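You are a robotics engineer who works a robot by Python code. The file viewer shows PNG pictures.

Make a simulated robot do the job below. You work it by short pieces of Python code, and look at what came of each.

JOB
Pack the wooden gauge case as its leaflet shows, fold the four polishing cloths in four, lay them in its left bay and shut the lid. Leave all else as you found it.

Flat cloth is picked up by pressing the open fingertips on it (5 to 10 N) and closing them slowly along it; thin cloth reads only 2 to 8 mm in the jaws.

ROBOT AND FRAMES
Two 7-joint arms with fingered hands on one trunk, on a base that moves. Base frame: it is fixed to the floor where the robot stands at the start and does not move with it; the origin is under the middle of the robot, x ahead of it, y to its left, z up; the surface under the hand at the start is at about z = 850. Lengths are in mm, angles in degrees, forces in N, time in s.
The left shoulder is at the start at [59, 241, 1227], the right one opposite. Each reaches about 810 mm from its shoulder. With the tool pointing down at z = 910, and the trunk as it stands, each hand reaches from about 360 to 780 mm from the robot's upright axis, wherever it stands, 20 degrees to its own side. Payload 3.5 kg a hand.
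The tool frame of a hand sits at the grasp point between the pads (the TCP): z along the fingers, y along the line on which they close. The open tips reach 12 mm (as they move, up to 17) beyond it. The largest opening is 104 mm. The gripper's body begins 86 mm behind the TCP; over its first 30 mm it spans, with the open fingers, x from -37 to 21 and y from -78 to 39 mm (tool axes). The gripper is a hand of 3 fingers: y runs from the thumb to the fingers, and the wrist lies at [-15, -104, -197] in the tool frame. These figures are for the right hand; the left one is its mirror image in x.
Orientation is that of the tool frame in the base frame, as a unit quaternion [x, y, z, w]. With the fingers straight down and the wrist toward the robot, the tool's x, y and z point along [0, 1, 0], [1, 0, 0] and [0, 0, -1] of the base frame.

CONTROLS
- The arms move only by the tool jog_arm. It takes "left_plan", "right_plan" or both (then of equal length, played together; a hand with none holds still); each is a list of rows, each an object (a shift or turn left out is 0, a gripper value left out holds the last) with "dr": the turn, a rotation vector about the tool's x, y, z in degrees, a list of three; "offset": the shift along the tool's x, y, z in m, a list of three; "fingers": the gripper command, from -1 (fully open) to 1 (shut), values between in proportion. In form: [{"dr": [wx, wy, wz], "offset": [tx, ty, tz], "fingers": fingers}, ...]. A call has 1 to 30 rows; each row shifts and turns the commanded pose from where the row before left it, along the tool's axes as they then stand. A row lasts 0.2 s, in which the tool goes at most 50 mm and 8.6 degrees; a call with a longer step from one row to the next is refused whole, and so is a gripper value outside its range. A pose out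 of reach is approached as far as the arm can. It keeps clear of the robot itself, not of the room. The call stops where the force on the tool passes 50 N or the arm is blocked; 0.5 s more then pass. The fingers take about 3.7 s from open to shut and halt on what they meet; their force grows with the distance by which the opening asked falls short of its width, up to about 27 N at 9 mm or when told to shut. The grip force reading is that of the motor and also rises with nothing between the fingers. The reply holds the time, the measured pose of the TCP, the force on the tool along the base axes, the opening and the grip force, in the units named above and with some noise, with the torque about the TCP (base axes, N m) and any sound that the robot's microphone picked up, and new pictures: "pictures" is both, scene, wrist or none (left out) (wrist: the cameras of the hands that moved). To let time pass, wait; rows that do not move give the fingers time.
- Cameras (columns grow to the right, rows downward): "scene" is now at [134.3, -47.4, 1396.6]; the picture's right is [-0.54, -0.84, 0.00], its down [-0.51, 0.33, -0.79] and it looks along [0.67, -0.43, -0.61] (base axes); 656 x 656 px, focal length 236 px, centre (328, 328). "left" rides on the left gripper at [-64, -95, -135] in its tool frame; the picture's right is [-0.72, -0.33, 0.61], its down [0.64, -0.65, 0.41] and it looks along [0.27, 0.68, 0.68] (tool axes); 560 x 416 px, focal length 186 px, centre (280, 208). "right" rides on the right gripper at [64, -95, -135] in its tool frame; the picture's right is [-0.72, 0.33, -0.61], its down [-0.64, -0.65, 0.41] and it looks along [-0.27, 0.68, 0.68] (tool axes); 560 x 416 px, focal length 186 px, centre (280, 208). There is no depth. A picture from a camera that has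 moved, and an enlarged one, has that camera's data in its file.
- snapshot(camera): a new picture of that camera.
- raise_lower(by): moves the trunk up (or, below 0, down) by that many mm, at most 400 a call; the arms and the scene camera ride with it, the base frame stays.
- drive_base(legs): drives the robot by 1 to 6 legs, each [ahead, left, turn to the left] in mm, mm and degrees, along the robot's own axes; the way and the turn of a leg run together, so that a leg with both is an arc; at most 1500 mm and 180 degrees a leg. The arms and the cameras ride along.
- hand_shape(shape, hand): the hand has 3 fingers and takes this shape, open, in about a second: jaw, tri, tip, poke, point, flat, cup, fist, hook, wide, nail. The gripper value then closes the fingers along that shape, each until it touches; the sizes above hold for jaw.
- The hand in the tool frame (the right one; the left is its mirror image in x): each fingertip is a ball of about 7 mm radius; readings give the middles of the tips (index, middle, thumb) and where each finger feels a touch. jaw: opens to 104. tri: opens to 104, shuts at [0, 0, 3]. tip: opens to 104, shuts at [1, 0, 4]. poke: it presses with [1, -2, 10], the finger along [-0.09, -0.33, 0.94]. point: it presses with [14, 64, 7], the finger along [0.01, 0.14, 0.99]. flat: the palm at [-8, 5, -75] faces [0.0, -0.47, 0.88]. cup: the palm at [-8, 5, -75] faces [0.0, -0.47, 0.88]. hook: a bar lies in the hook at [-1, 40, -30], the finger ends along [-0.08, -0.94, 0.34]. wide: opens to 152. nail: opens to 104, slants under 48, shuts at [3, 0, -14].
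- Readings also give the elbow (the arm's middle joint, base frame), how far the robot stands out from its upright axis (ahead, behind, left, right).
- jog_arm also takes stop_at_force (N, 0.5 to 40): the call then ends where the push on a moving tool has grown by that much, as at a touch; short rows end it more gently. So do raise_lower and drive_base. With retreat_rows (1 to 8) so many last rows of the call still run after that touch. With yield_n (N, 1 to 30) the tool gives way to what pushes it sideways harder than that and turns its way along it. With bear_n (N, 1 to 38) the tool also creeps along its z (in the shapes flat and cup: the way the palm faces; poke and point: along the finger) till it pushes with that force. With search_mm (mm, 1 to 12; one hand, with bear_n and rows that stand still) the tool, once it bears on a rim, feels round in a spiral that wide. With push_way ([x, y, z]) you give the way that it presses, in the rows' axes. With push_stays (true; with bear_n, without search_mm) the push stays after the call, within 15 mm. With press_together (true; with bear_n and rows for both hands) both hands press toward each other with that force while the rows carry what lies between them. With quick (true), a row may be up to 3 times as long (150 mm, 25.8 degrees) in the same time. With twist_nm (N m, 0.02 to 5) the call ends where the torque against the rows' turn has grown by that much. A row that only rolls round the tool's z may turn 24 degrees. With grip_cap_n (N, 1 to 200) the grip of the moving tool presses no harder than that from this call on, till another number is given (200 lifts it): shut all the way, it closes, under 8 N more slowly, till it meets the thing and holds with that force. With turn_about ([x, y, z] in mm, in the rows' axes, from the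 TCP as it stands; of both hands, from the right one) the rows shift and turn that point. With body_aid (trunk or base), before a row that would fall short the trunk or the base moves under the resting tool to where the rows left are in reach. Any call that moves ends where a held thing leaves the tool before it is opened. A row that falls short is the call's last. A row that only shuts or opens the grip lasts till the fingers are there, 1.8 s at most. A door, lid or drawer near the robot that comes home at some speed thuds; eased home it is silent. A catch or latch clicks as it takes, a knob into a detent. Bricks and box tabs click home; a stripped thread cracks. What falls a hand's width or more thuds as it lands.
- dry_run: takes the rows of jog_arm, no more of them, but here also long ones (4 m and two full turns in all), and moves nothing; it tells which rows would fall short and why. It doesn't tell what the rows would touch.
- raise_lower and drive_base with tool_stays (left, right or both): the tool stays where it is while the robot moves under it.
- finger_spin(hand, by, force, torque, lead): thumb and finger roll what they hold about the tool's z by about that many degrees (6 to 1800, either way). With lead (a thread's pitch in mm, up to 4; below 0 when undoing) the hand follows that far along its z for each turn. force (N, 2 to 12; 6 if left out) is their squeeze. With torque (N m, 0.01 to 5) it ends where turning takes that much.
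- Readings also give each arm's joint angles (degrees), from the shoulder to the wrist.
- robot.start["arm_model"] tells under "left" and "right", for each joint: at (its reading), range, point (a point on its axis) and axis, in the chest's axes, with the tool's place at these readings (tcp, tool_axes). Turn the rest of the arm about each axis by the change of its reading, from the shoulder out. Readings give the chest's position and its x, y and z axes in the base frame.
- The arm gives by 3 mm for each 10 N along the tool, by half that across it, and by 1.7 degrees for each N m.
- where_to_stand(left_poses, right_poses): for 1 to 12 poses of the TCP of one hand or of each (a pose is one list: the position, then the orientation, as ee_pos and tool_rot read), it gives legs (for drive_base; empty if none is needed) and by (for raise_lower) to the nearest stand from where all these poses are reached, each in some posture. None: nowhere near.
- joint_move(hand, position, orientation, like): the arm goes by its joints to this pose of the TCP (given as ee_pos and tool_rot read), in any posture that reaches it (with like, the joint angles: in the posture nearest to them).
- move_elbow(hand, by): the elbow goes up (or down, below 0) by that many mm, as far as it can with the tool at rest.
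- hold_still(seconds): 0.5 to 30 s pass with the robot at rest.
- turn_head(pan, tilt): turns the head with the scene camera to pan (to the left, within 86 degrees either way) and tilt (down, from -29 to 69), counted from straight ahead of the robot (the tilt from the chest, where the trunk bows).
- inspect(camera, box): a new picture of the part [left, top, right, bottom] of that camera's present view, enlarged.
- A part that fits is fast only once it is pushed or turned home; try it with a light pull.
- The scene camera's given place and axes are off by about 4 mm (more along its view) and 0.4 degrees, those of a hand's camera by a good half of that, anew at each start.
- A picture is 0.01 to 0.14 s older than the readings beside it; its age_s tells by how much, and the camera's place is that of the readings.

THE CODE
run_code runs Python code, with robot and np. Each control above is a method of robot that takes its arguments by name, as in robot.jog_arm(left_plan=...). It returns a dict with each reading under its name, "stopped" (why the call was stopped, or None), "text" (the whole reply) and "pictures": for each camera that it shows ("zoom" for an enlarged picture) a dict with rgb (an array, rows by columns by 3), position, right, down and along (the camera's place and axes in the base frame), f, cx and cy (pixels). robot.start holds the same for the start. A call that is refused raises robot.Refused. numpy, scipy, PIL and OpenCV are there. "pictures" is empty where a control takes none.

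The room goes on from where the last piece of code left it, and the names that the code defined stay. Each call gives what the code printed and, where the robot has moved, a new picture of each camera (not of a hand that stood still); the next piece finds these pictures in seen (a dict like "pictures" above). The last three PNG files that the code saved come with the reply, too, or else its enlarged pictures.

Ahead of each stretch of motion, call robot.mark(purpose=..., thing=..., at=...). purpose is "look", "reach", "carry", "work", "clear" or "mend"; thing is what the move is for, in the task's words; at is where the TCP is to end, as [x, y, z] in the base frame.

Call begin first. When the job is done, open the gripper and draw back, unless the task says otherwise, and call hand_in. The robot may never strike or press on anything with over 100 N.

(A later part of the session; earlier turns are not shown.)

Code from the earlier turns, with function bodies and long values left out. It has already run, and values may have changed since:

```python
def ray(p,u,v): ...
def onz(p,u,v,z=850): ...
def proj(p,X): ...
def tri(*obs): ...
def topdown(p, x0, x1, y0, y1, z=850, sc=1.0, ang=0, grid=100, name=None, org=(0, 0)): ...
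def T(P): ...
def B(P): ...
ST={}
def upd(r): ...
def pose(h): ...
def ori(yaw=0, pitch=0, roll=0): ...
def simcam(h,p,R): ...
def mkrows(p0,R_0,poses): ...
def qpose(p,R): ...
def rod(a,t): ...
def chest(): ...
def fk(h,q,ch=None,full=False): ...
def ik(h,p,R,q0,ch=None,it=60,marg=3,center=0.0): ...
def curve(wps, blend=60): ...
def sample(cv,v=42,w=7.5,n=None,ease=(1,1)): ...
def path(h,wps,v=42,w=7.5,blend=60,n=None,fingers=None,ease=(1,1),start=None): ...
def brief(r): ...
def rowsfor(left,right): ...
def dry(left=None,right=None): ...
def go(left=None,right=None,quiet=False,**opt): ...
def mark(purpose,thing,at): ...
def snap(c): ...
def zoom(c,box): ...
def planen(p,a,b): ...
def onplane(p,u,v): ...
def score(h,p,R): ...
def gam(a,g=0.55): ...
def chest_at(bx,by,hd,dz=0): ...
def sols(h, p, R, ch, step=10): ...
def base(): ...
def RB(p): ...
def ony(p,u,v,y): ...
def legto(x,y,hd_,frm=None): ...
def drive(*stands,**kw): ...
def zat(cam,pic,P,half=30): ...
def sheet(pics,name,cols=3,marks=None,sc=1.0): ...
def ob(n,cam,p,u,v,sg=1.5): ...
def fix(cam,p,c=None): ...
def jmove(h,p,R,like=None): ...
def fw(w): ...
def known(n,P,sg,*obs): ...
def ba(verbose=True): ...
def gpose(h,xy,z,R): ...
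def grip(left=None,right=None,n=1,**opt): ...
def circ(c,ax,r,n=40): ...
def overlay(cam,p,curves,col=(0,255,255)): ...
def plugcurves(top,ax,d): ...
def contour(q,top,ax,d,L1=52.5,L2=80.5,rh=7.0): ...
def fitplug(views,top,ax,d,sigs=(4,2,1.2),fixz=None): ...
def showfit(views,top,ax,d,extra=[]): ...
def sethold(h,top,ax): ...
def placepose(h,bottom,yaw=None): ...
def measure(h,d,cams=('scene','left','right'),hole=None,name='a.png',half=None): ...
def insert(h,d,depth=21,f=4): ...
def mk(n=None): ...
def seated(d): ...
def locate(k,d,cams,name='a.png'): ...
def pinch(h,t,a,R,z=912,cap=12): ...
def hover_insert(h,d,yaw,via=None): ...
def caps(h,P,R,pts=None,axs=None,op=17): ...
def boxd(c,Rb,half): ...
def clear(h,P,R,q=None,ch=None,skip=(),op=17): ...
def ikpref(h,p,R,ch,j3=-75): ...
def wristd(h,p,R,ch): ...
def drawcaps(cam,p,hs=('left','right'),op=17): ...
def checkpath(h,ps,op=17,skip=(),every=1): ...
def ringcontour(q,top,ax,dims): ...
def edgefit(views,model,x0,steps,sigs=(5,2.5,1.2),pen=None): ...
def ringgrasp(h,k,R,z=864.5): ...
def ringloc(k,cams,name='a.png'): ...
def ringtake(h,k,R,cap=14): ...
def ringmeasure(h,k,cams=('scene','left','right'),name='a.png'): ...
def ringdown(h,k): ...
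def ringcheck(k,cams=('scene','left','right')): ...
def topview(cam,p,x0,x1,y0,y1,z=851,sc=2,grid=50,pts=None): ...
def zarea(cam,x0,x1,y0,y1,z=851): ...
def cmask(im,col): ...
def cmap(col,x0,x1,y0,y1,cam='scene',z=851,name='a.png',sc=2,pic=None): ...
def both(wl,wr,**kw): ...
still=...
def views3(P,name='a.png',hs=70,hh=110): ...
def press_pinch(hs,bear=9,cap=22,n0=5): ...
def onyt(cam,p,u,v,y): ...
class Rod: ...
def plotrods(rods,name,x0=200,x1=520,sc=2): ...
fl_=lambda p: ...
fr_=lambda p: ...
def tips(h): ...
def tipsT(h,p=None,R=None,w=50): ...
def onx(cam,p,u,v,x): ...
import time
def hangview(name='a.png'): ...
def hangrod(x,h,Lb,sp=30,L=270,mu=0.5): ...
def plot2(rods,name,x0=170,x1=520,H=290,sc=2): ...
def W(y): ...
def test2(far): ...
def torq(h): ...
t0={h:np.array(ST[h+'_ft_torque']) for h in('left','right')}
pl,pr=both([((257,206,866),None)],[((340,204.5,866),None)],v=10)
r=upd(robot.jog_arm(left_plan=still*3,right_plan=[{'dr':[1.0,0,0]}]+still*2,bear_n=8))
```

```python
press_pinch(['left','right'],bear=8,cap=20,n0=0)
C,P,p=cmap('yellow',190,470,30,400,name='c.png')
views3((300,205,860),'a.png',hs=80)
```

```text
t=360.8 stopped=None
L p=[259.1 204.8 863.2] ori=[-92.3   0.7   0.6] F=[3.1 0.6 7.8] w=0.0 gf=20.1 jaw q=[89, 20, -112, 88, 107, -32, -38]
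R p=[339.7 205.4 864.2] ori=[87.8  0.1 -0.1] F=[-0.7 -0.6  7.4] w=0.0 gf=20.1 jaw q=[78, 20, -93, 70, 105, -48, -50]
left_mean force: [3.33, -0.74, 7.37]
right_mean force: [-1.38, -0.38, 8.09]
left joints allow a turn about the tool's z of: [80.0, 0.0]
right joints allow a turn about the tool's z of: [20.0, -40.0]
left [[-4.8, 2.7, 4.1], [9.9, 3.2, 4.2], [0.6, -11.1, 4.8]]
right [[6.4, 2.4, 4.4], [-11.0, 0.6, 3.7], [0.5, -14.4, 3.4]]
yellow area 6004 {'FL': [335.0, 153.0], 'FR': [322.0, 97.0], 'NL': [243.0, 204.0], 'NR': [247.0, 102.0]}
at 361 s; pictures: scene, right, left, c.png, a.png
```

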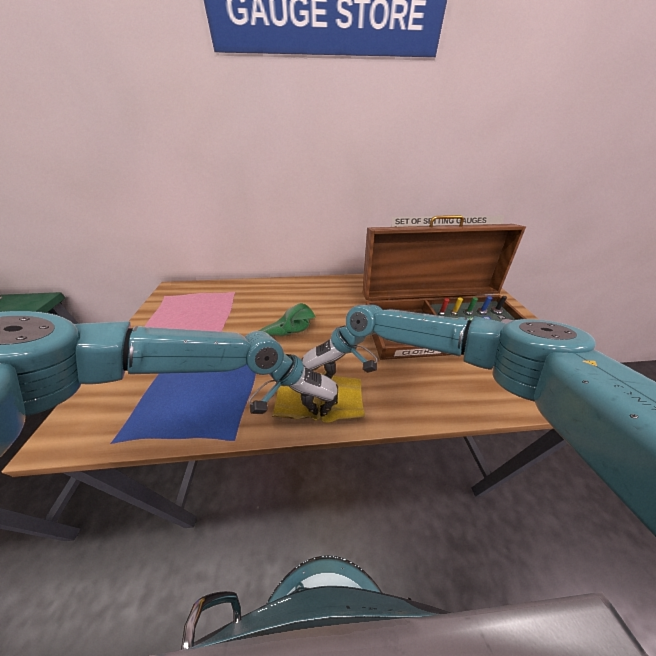

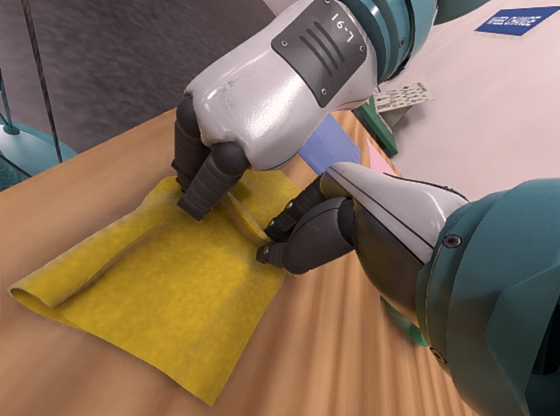

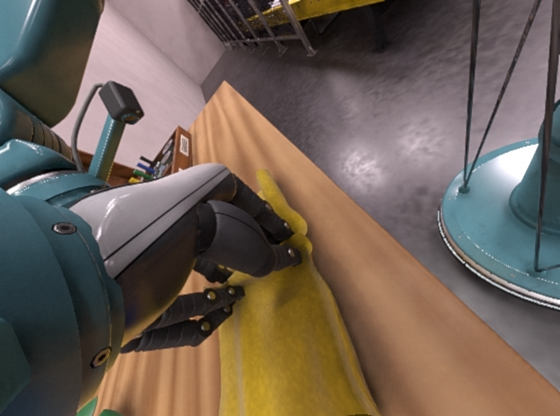

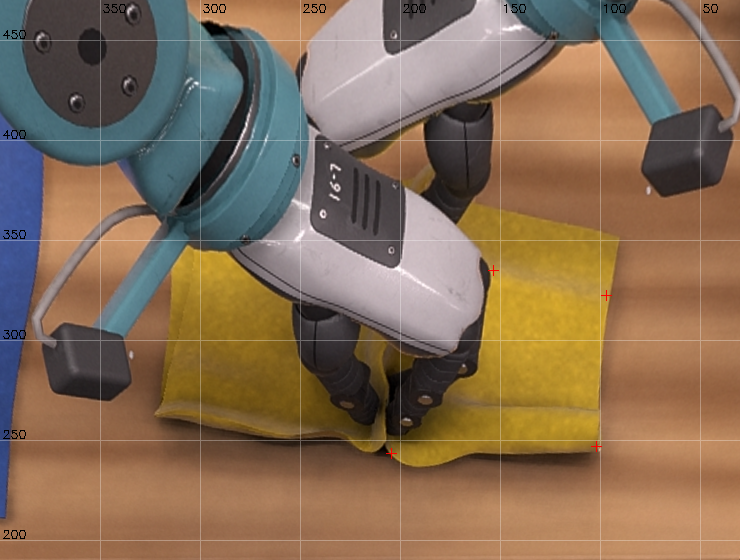

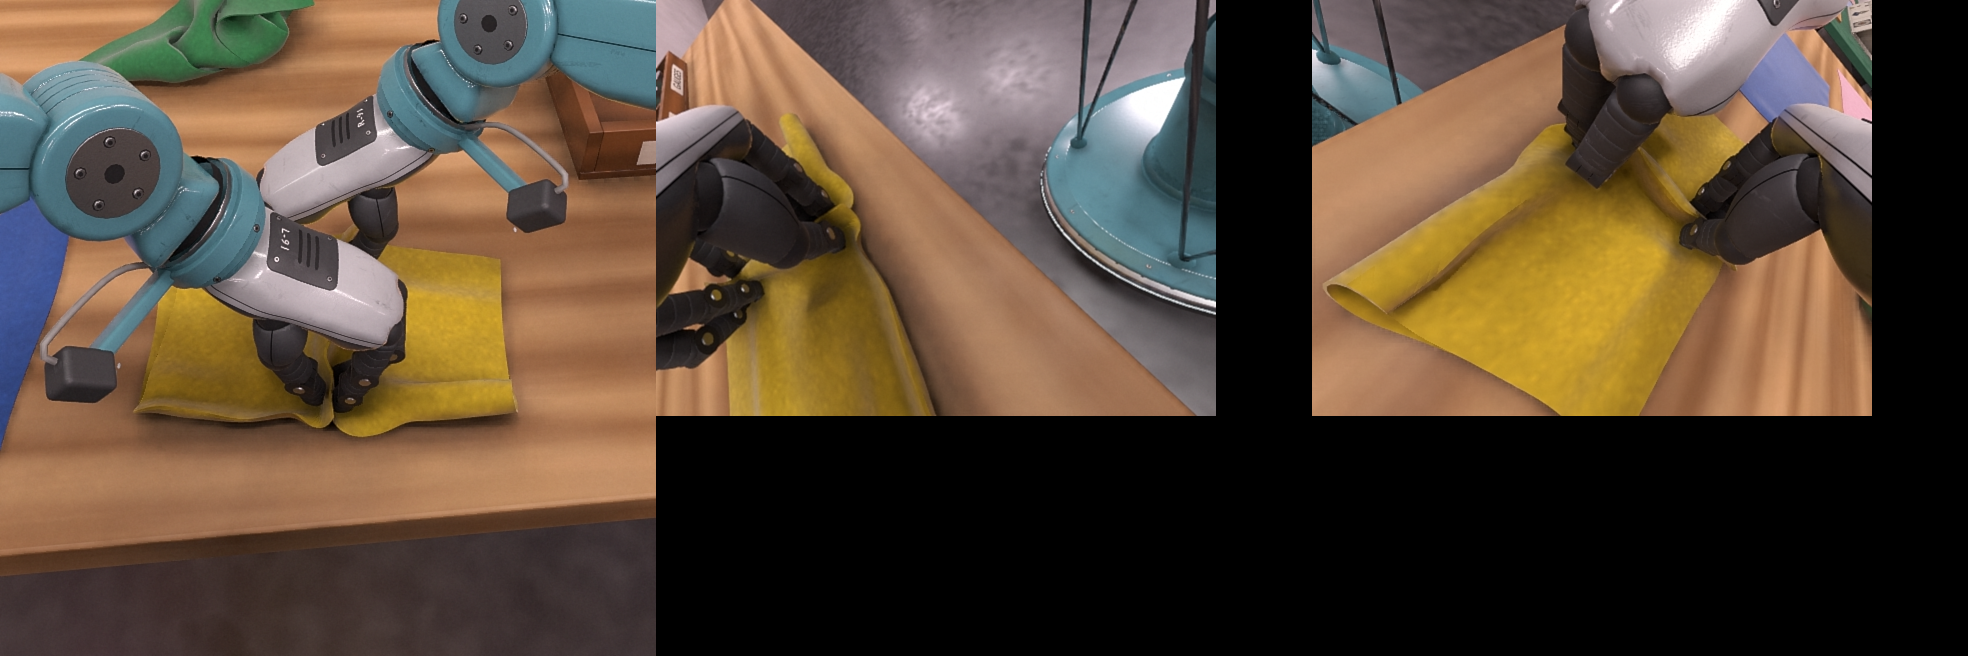

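```python
mark('work','yellow polishing cloth',(305,205,1030))
pl,pr=both([((260,205,900),ori(-92,0.5)),((265,205,1035),ori(-90,0))],[((339,205.4,901),ori(88,0)),((344,205,1036),ori(90,0))],v=22,blend=25)
if dry(pl,pr):
    go(pl,pr);time.sleep(2)
    c=(pose('left')[0]+pose('right')[0])/2
    sheet([zat('scene',fix('scene',snap('scene')),c-[0,0,60],60),snap('left'),snap('right')],'a.png',3)
```

```text
10 rows: every row is in reach
t=363.3 stopped=None
L p=[ 264.8  205.9 1030.3] ori=[-89.9   0.1  -0.5] F=[ 2.1  0.1 -0.7] w=0.0 gf=20.2 jaw q=[107, 24, -104, 97, 115, -45, -27]
R p=[ 344.9  205.4 1031.4] ori=[90.1 -0.4  0. ] F=[-0.4  0.2 -0.7] w=0.0 gf=19.6 jaw q=[94, 23, -87, 77, 111, -63, -41]
left joints allow a turn about the tool's z of: [70.0, -20.0]
right joints allow a turn about the tool's z of: [90.0, -50.0]
at 364 s; pictures: scene, right, left, a.png
```

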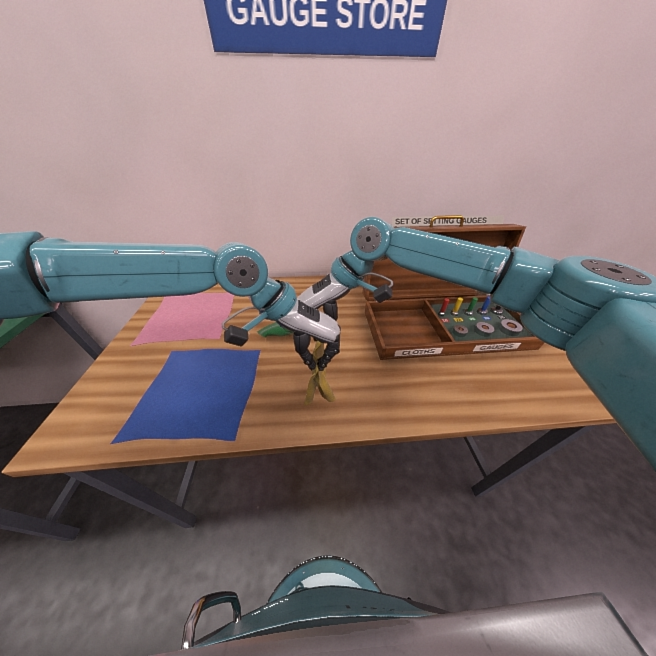

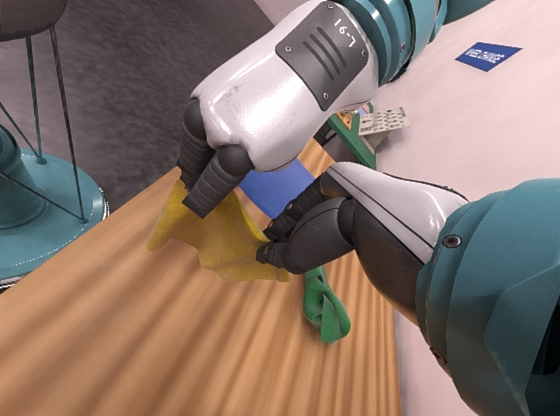

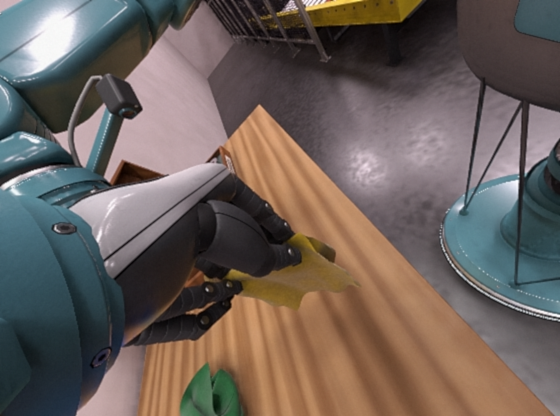

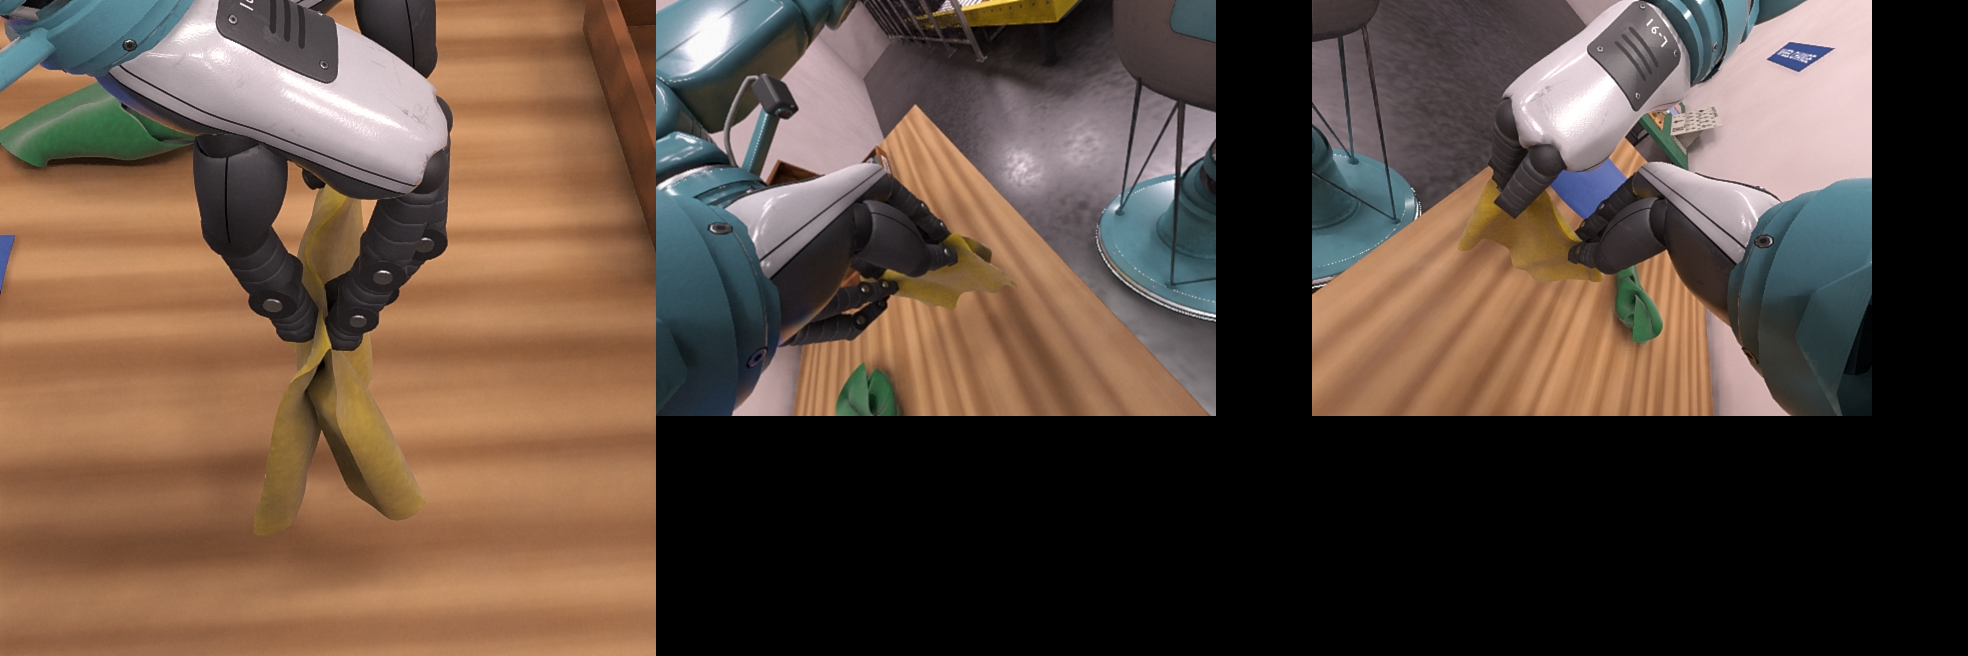

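```python
s=fix('scene',snap('scene'))
a=zat('scene',s,(280,205,960),28);b=zoom('left',[215,215,375,334]);c=zoom('right',[135,170,305,296])
sheet([a,b,c],'a.png',3)
```

```text
at 364 s; pictures: a.png
```

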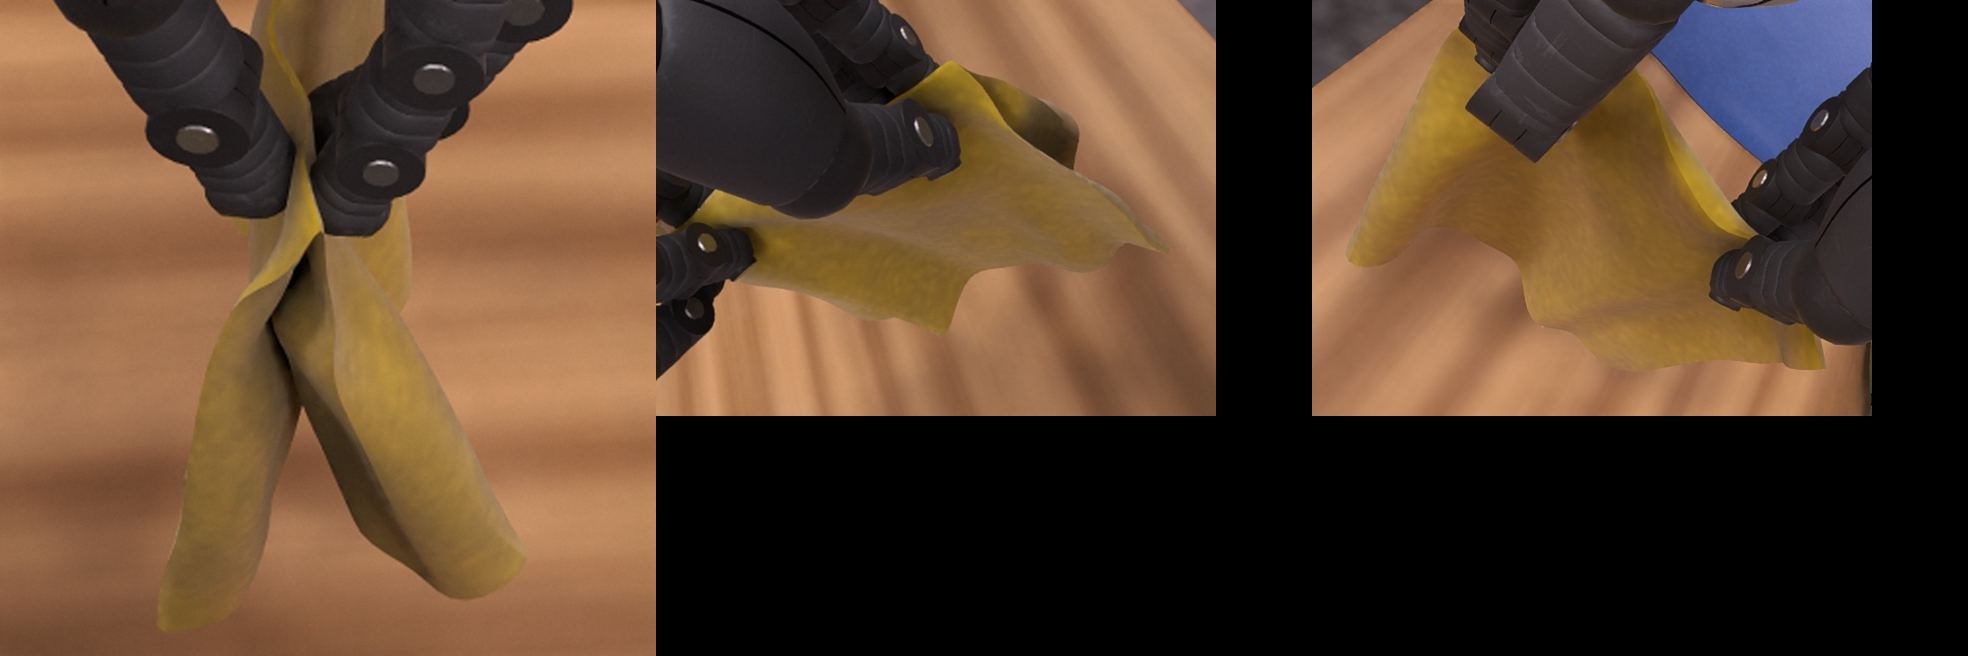

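```python
mark('carry','yellow polishing cloth',(505,-140,882))
drive((-8,65,0.3))
print(pose('left')[0],pose('right')[0])
```

```text
t=366.4 stopped=None
L p=[ 427.3   56.5 1030. ] ori=[-89.9  -0.1  -0.5] F=[ 2.   0.5 -0.1] w=0.0 gf=20.1 jaw q=[107, 24, -104, 97, 115, -45, -27]
R p=[ 507.5   55.8 1030.9] ori=[90.  -0.4  0.2] F=[-0.6 -0.3 -0.3] w=0.0 gf=20.1 jaw q=[94, 23, -87, 77, 111, -63, -41]
base [-12.9  70.7   0.3]
[ 427.3   56.5 1030. ] [ 507.5   55.8 1030.9]
at 366 s; pictures: scene, right, left
```

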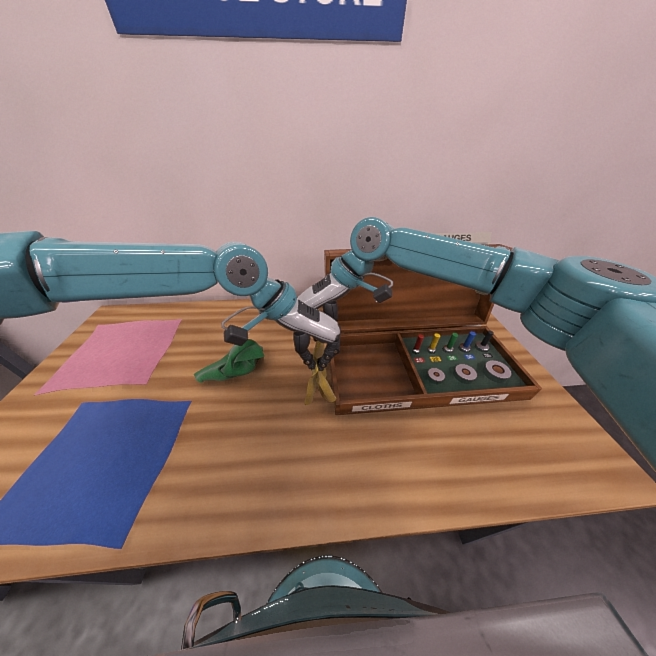

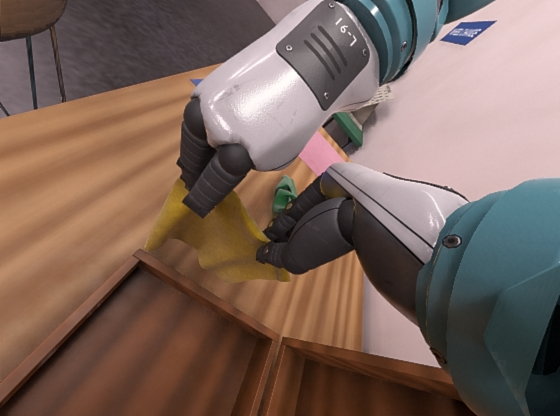

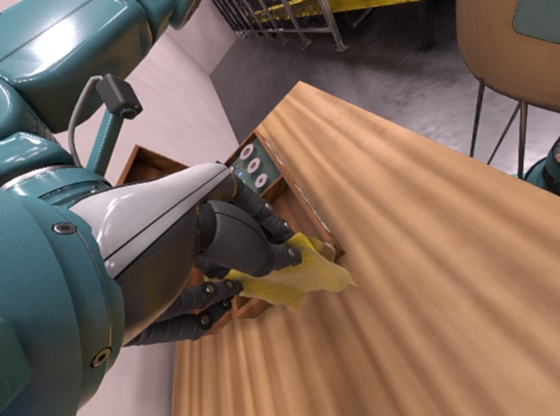

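```python
s=fix('scene',snap('scene'))
z=zat('scene',s,(500,-60,900),70)
rim=[[(422,14,898),(634,14,898),(634,-190,898),(422,-190,898),(422,14,898)],[(422,14,857),(634,14,857),(634,-190,857),(422,-190,857),(422,14,857)]]
zr=zoom('right',[0,150,360,416])
sheet([overlay('scene',z,rim),overlay('right',zr,rim)],'a.png',2)
def layW(x,yaw): return [((x-12,62,1008),ori(yaw,0)),((x,15,990),None),((x,-50,963),None),((x,-98,932),None),((x,-128,900),None),((x,-140,884),None)]
pl,pr=both(layW(466,-90),layW(546,90),v=20,blend=20)
dry(pl,pr);checkpath('left',pl);checkpath('right',pr);print(len(pl))
```

```text
16 rows: every row is in reach
((-12.0, 'thumb/case'), np.float64(0.0)) max ik err 9.1 [ 75. -20. -83.  35.  91. -52. -44.]
((-12.0, 'thumb/case'), np.float64(0.0)) max ik err 0.2 [ 77.  35. -83.  56. 117. -67. -80.]
16
at 367 s; pictures: scene, a.png
```

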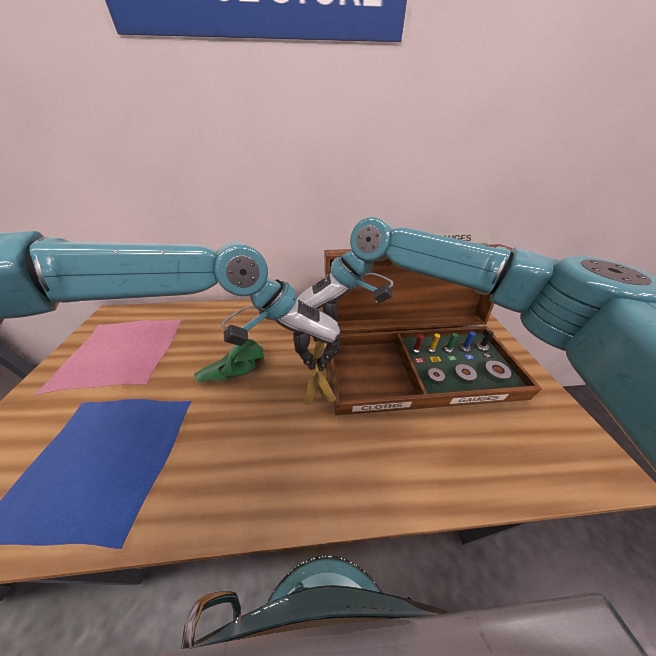

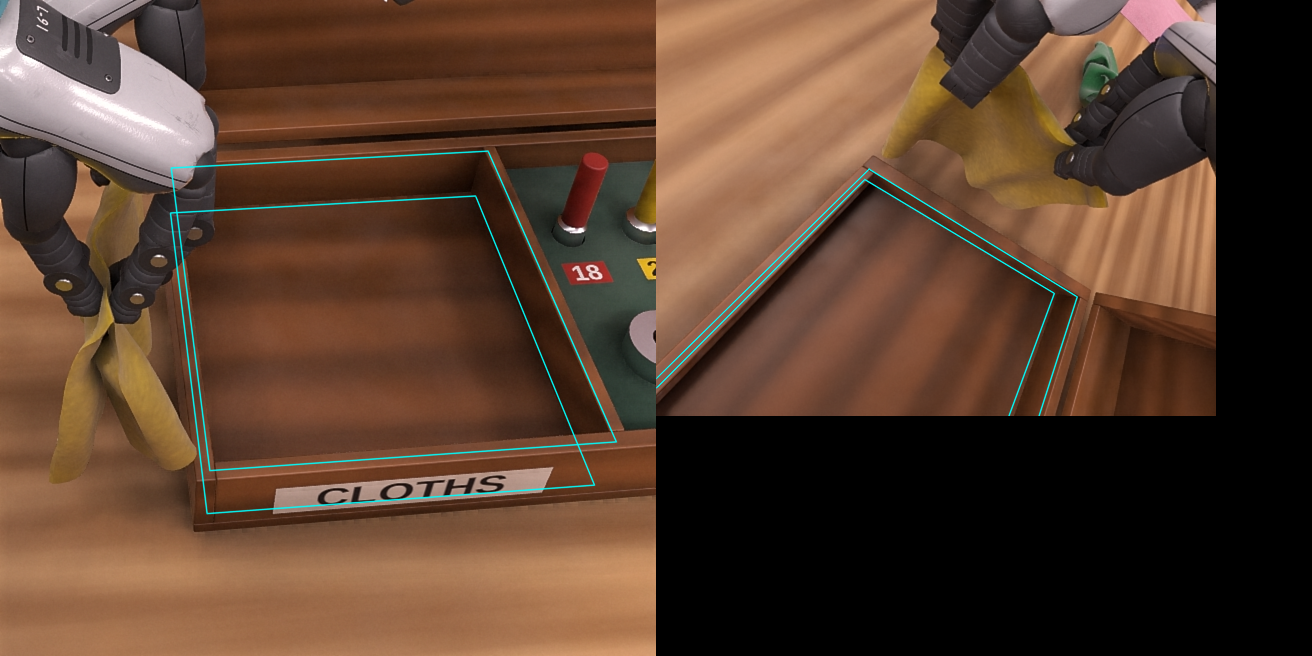

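```python
pl,pr=both(layW(466,-90)[:3],layW(546,90)[:3],v=20,blend=20)
go(pl,pr)
def bayview(name='a.png'):
    s=fix('scene',snap('scene'))
    sheet([zat('scene',s,(490,-50,900),62),snap('left'),snap('right')],name,3)
bayview()
```

```text
t=370.0 stopped=None
L p=[465.7 -50.6 963.5] ori=[-89.9  -0.    0. ] F=[0.8 0.9 0.3] w=0.0 gf=20.2 jaw q=[96, 1, -103, 68, 114, -45, -34]
R p=[545.9 -49.9 963.6] ori=[90.   0.1  0.1] F=[-0.3  0.6  0.1] w=0.0 gf=19.7 jaw q=[86, 30, -85, 66, 114, -66, -62]
left joints allow a turn about the tool's z of: [30.0, -20.0]
right joints allow a turn about the tool's z of: [90.0, -40.0]
at 370 s; pictures: scene, right, left, a.png
```

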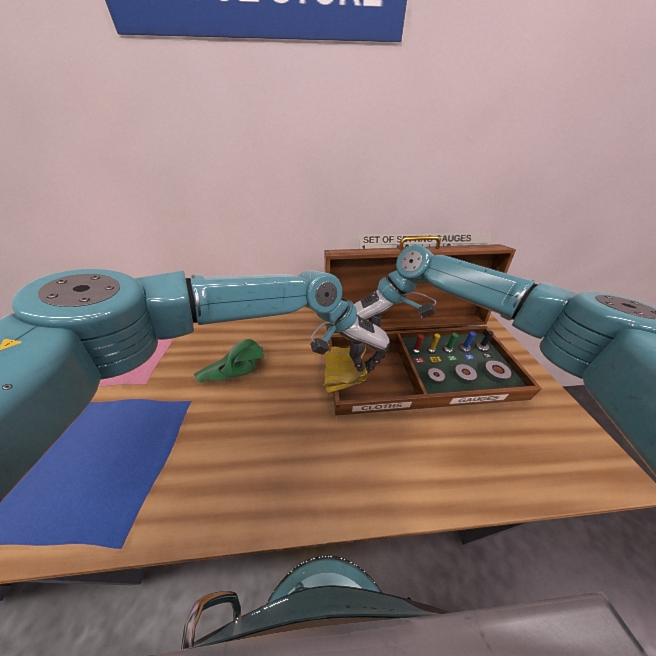

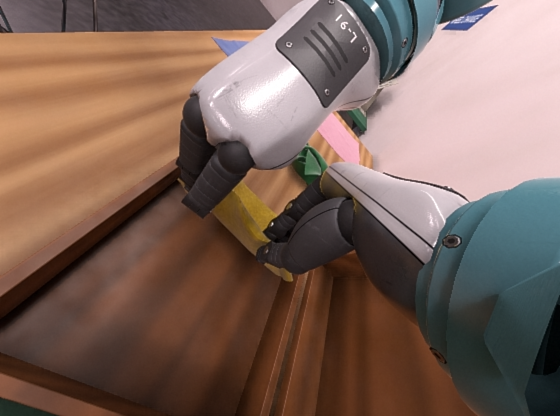

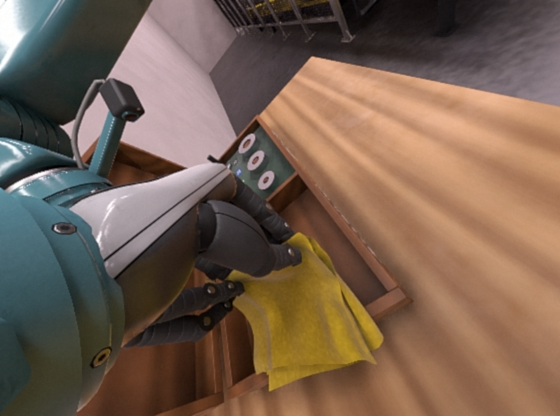

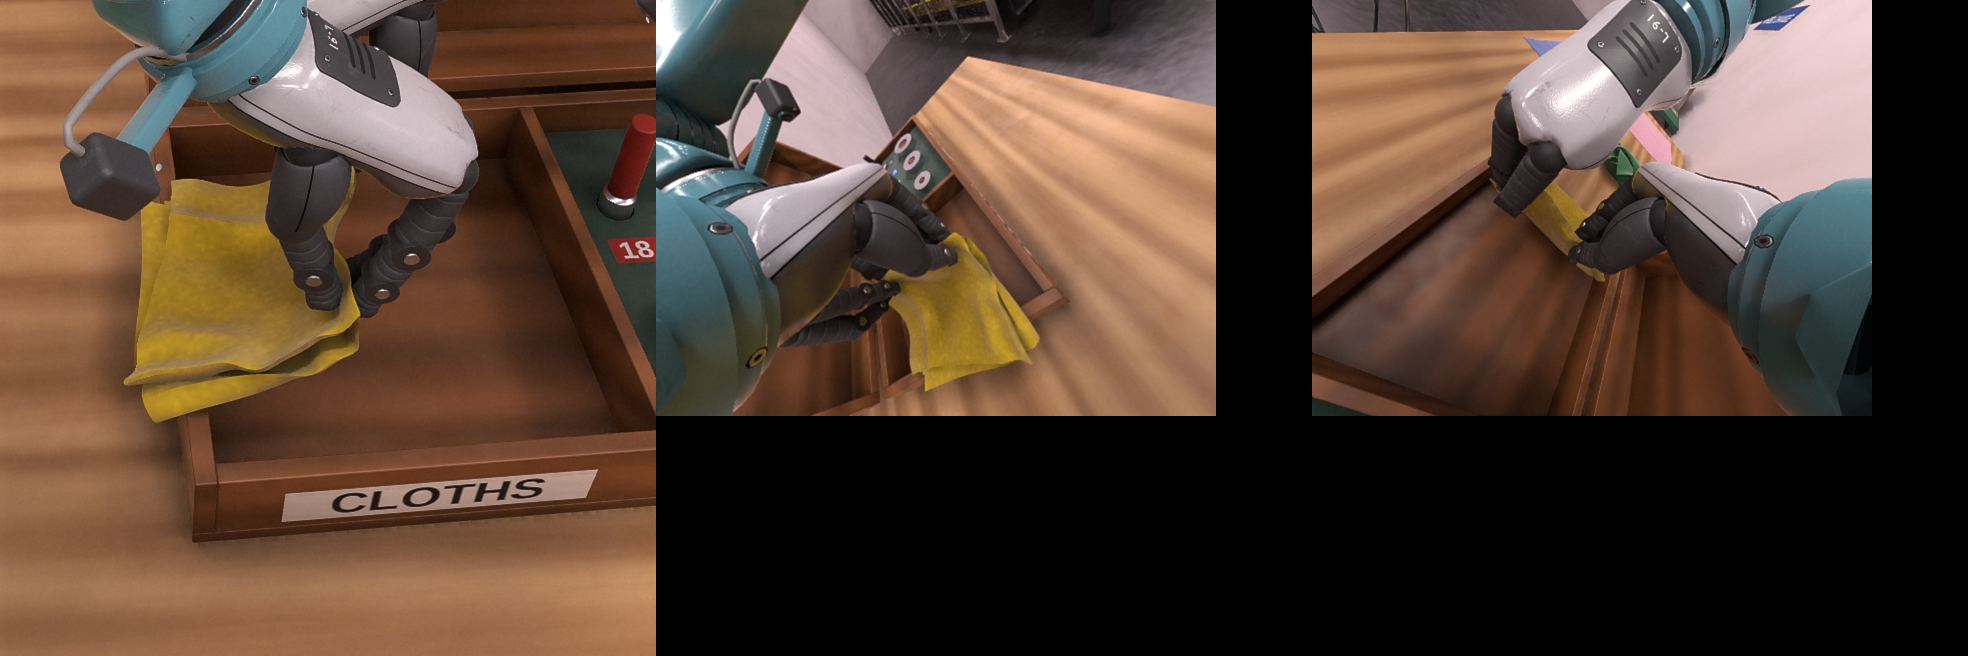

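```python
def layW2(x): return [((x,-80,928),None),((x,-112,902),None),((x,-138,884),None)]
pl,pr=both(layW2(466),layW2(546),v=16,blend=15)
if dry(pl,pr):
    go(pl,pr);bayview()
```

```text
10 rows: every row is in reach
t=372.3 stopped=None
L p=[ 465.7 -137.1  884.4] ori=[-89.9   0.   -0.1] F=[2.3 0.5 0.3] w=0.0 gf=20.0 jaw q=[78, -23, -92, 29, 105, -50, -49]
R p=[ 546.7 -138.1  883.7] ori=[90.   0.2  0.2] F=[-1.1  0.9  0. ] w=0.0 gf=20.6 jaw q=[76, 34, -81, 55, 116, -68, -80]
left joints allow a turn about the tool's z of: [0.0, -10.0]
right joints allow a turn about the tool's z of: [40.0, -20.0]
at 372 s; pictures: scene, right, left, a.png
```

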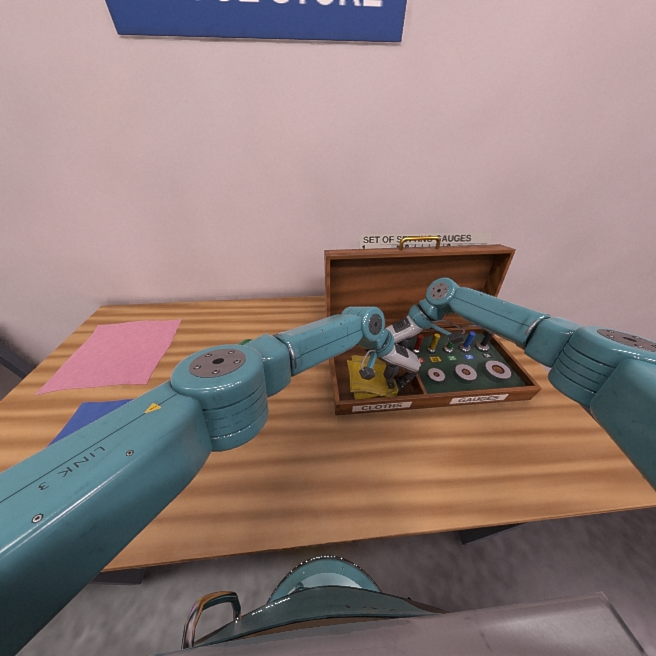

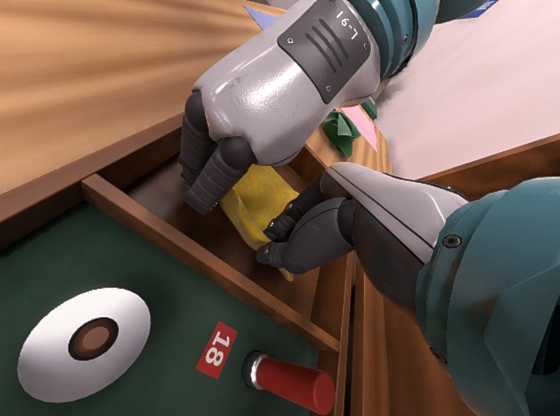

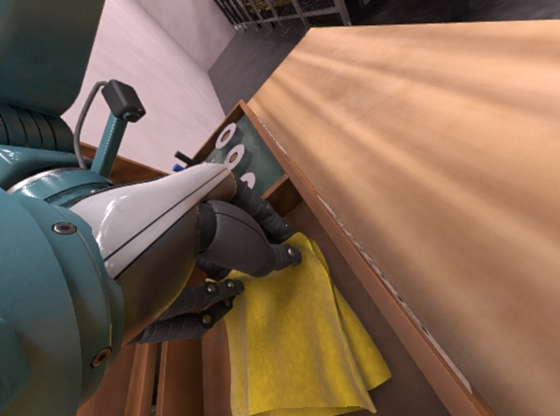

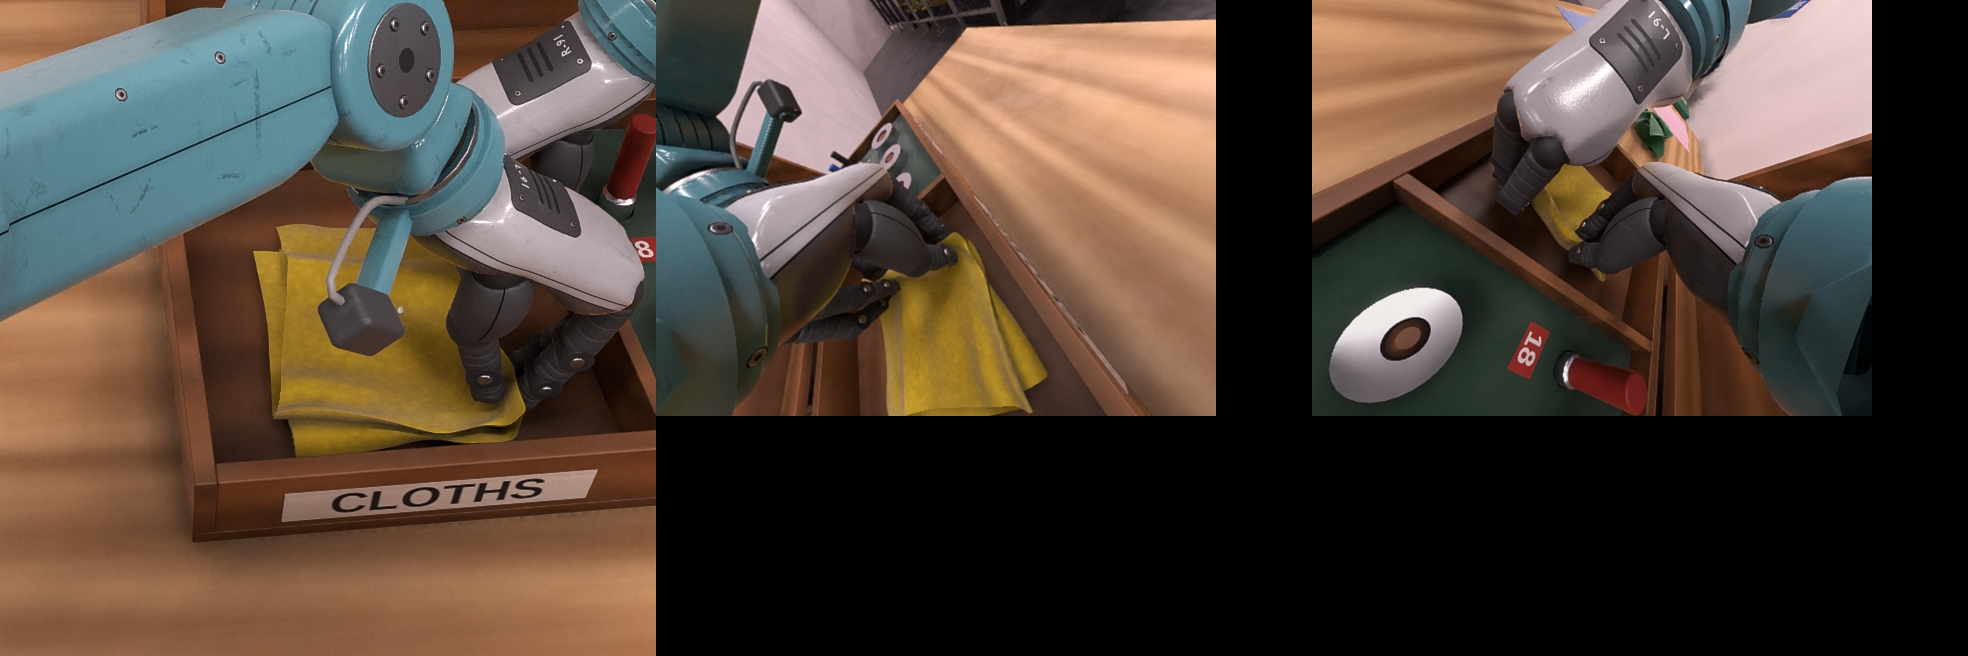

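```python
mark('clear','yellow polishing cloth',(480,60,965))
pl,pr=both([((465.7,-138,879),None)],[((546,-139,879),None)],v=10)
go(pl,pr,quiet=True)
grip(left=fw(20),right=fw(20))
bx,by,_=base()
pl,pr=both([((464,-132,925),None),((462,-60,965),ori(-80,0)),((480,90,975),ori(-35,0)),((bx+500,by+117,965),ori(0,0))],
           [((545,-139,925),None),((540,-139,965),ori(80,0)),((510,-90,975),ori(35,0)),((bx+500,by-117,965),ori(0,0))],v=36,blend=30,fl=fw(20),fr=fw(20))
for p_ in(pl,pr): p_[4][2]=fw(50)
if dry(pl,pr):
    checkpath('left',pl[3:]);checkpath('right',pr[3:])
    go(pl,pr)
    C,P,p=cmap('yellow',400,660,-220,50,z=862,name='c.png');bayview()
```

```text
t=374.4 stopped=None
L p=[ 465.  -137.4  879.2] ori=[-89.8  -0.    0. ] F=[0.5 0.5 0.1] w=21.3 gf=0.1 jaw q=[77, -24, -92, 28, 105, -50, -50]
R p=[ 545.6 -139.   879.7] ori=[90.1  0.2  0.2] F=[0.8 0.2 0. ] w=19.4 gf=0.1 jaw q=[76, 35, -81, 55, 116, -68, -80]
left_mean force: [1.02, -0.12, 0.79]
right_mean force: [0.37, 0.0, 0.04]
left joints allow a turn about the tool's z of: [0.0, -10.0]
right joints allow a turn about the tool's z of: [40.0, -20.0]
16 rows: every row is in reach
((46.1, 'thumb/case'), np.float64(0.1)) max ik err 0.1 [ 101.   34. -109.  114.   48.  -71.   92.]
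((49.9, 'thumb/case'), np.float64(0.0)) max ik err 0.1 [ 88.  38. -93. 116.  43. -80.  84.]
t=378.0 stopped=None
L p=[490.2 186.7 964.1] ori=[-0.5  0.3 -0.4] F=[ 0.2  0.3 -0.6] w=49.8 gf=0.1 jaw q=[95, 35, -102, 114, 46, -74, 88]
R p=[488.  -46.4 964. ] ori=[-0.1  0.3 -0.4] F=[ 1.  -0.7 -0.1] w=49.4 gf=0.1 jaw q=[87, 38, -93, 116, 43, -80, 84]
left joints allow a turn about the tool's z of: [210.0, -120.0]
right joints allow a turn about the tool's z of: [110.0, -220.0]
yellow area 14502 {'FL': [574.0, -30.0], 'FR': [588.0, -177.0], 'NL': [449.0, -32.0], 'NR': [450.0, -157.0]}
at 378 s; pictures: scene, right, left, c.png, a.png
```

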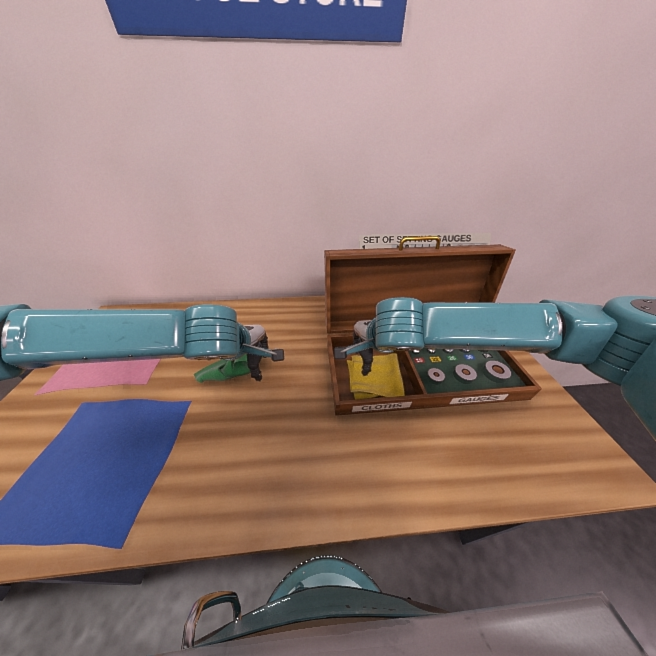

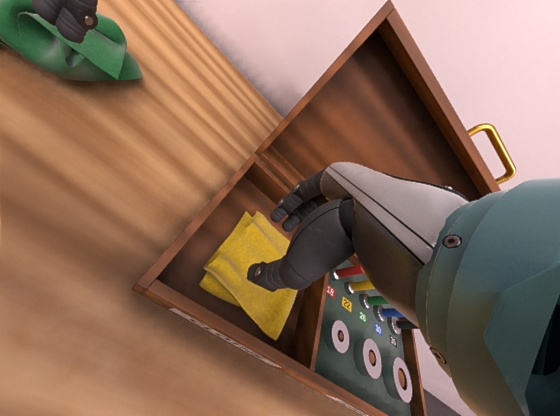

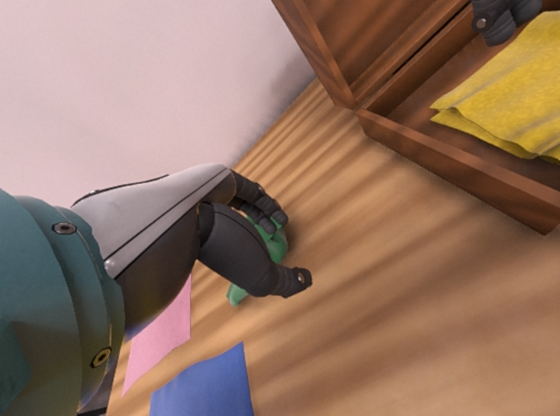

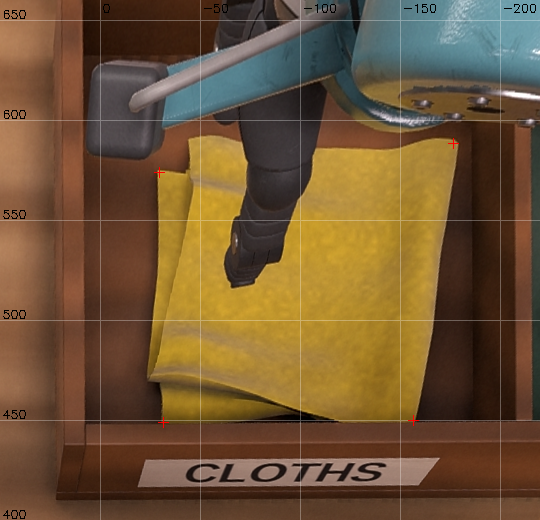

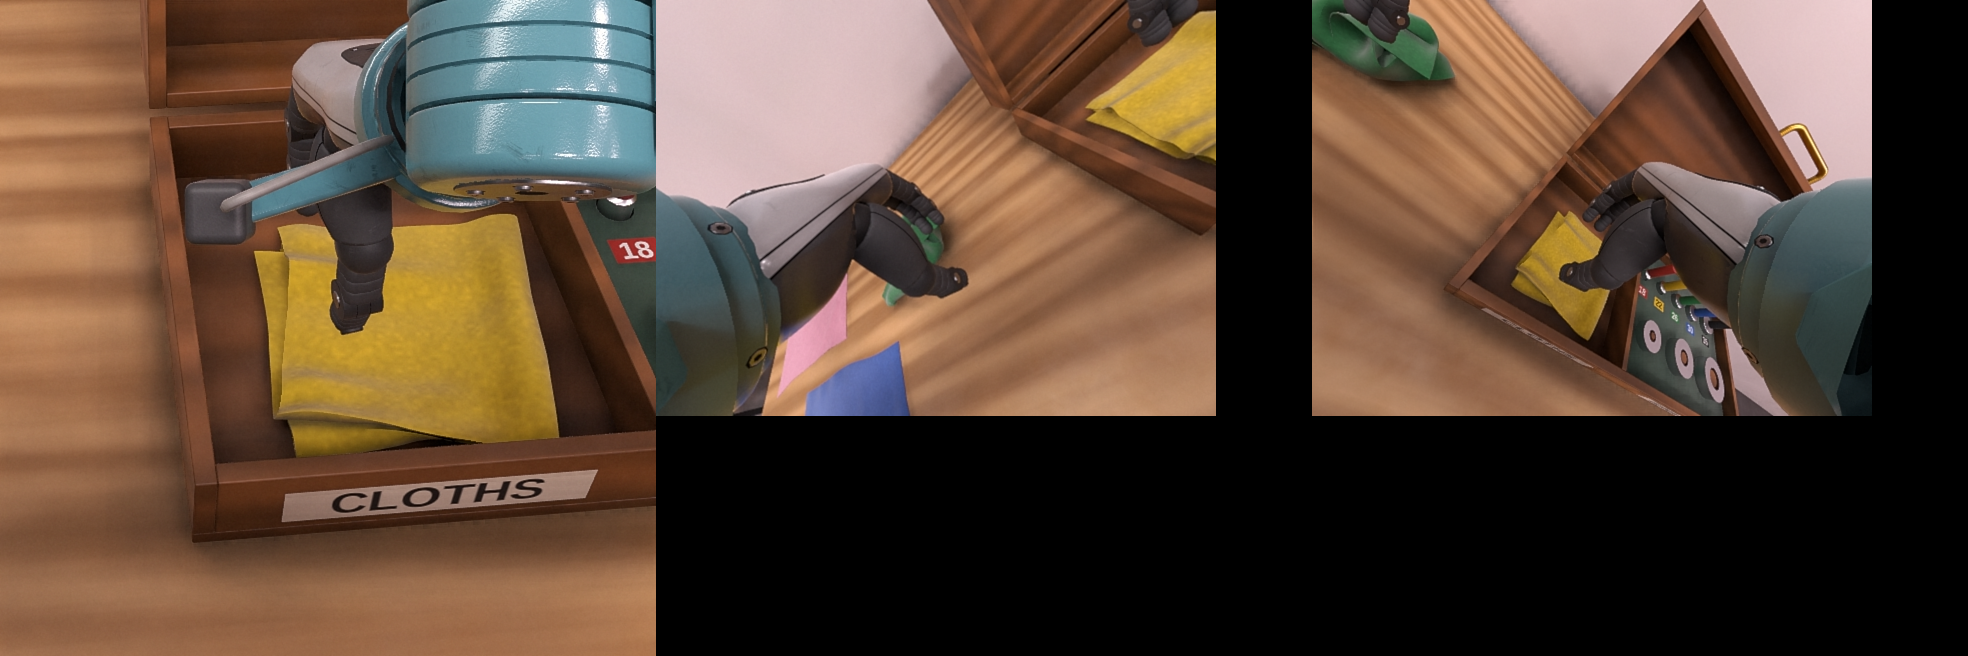

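```python
a=zoom('right',[180,195,330,345]);b=zoom('left',[410,10,560,175])
s=fix('scene',snap('scene'));c=zat('scene',s,(515,-95,865),36)
sheet([c,a,b],'a.png',3)
# blue and pink from here
Cb,Pb,p=cmap('blue',170,540,340,720,name='b.png')
```

```text
blue area 69643 {'FL': [498.0, 644.0], 'FR': [482.0, 378.0], 'NL': [234.0, 603.0], 'NR': [212.0, 398.0]}
at 378 s; pictures: a.png, b.png
```

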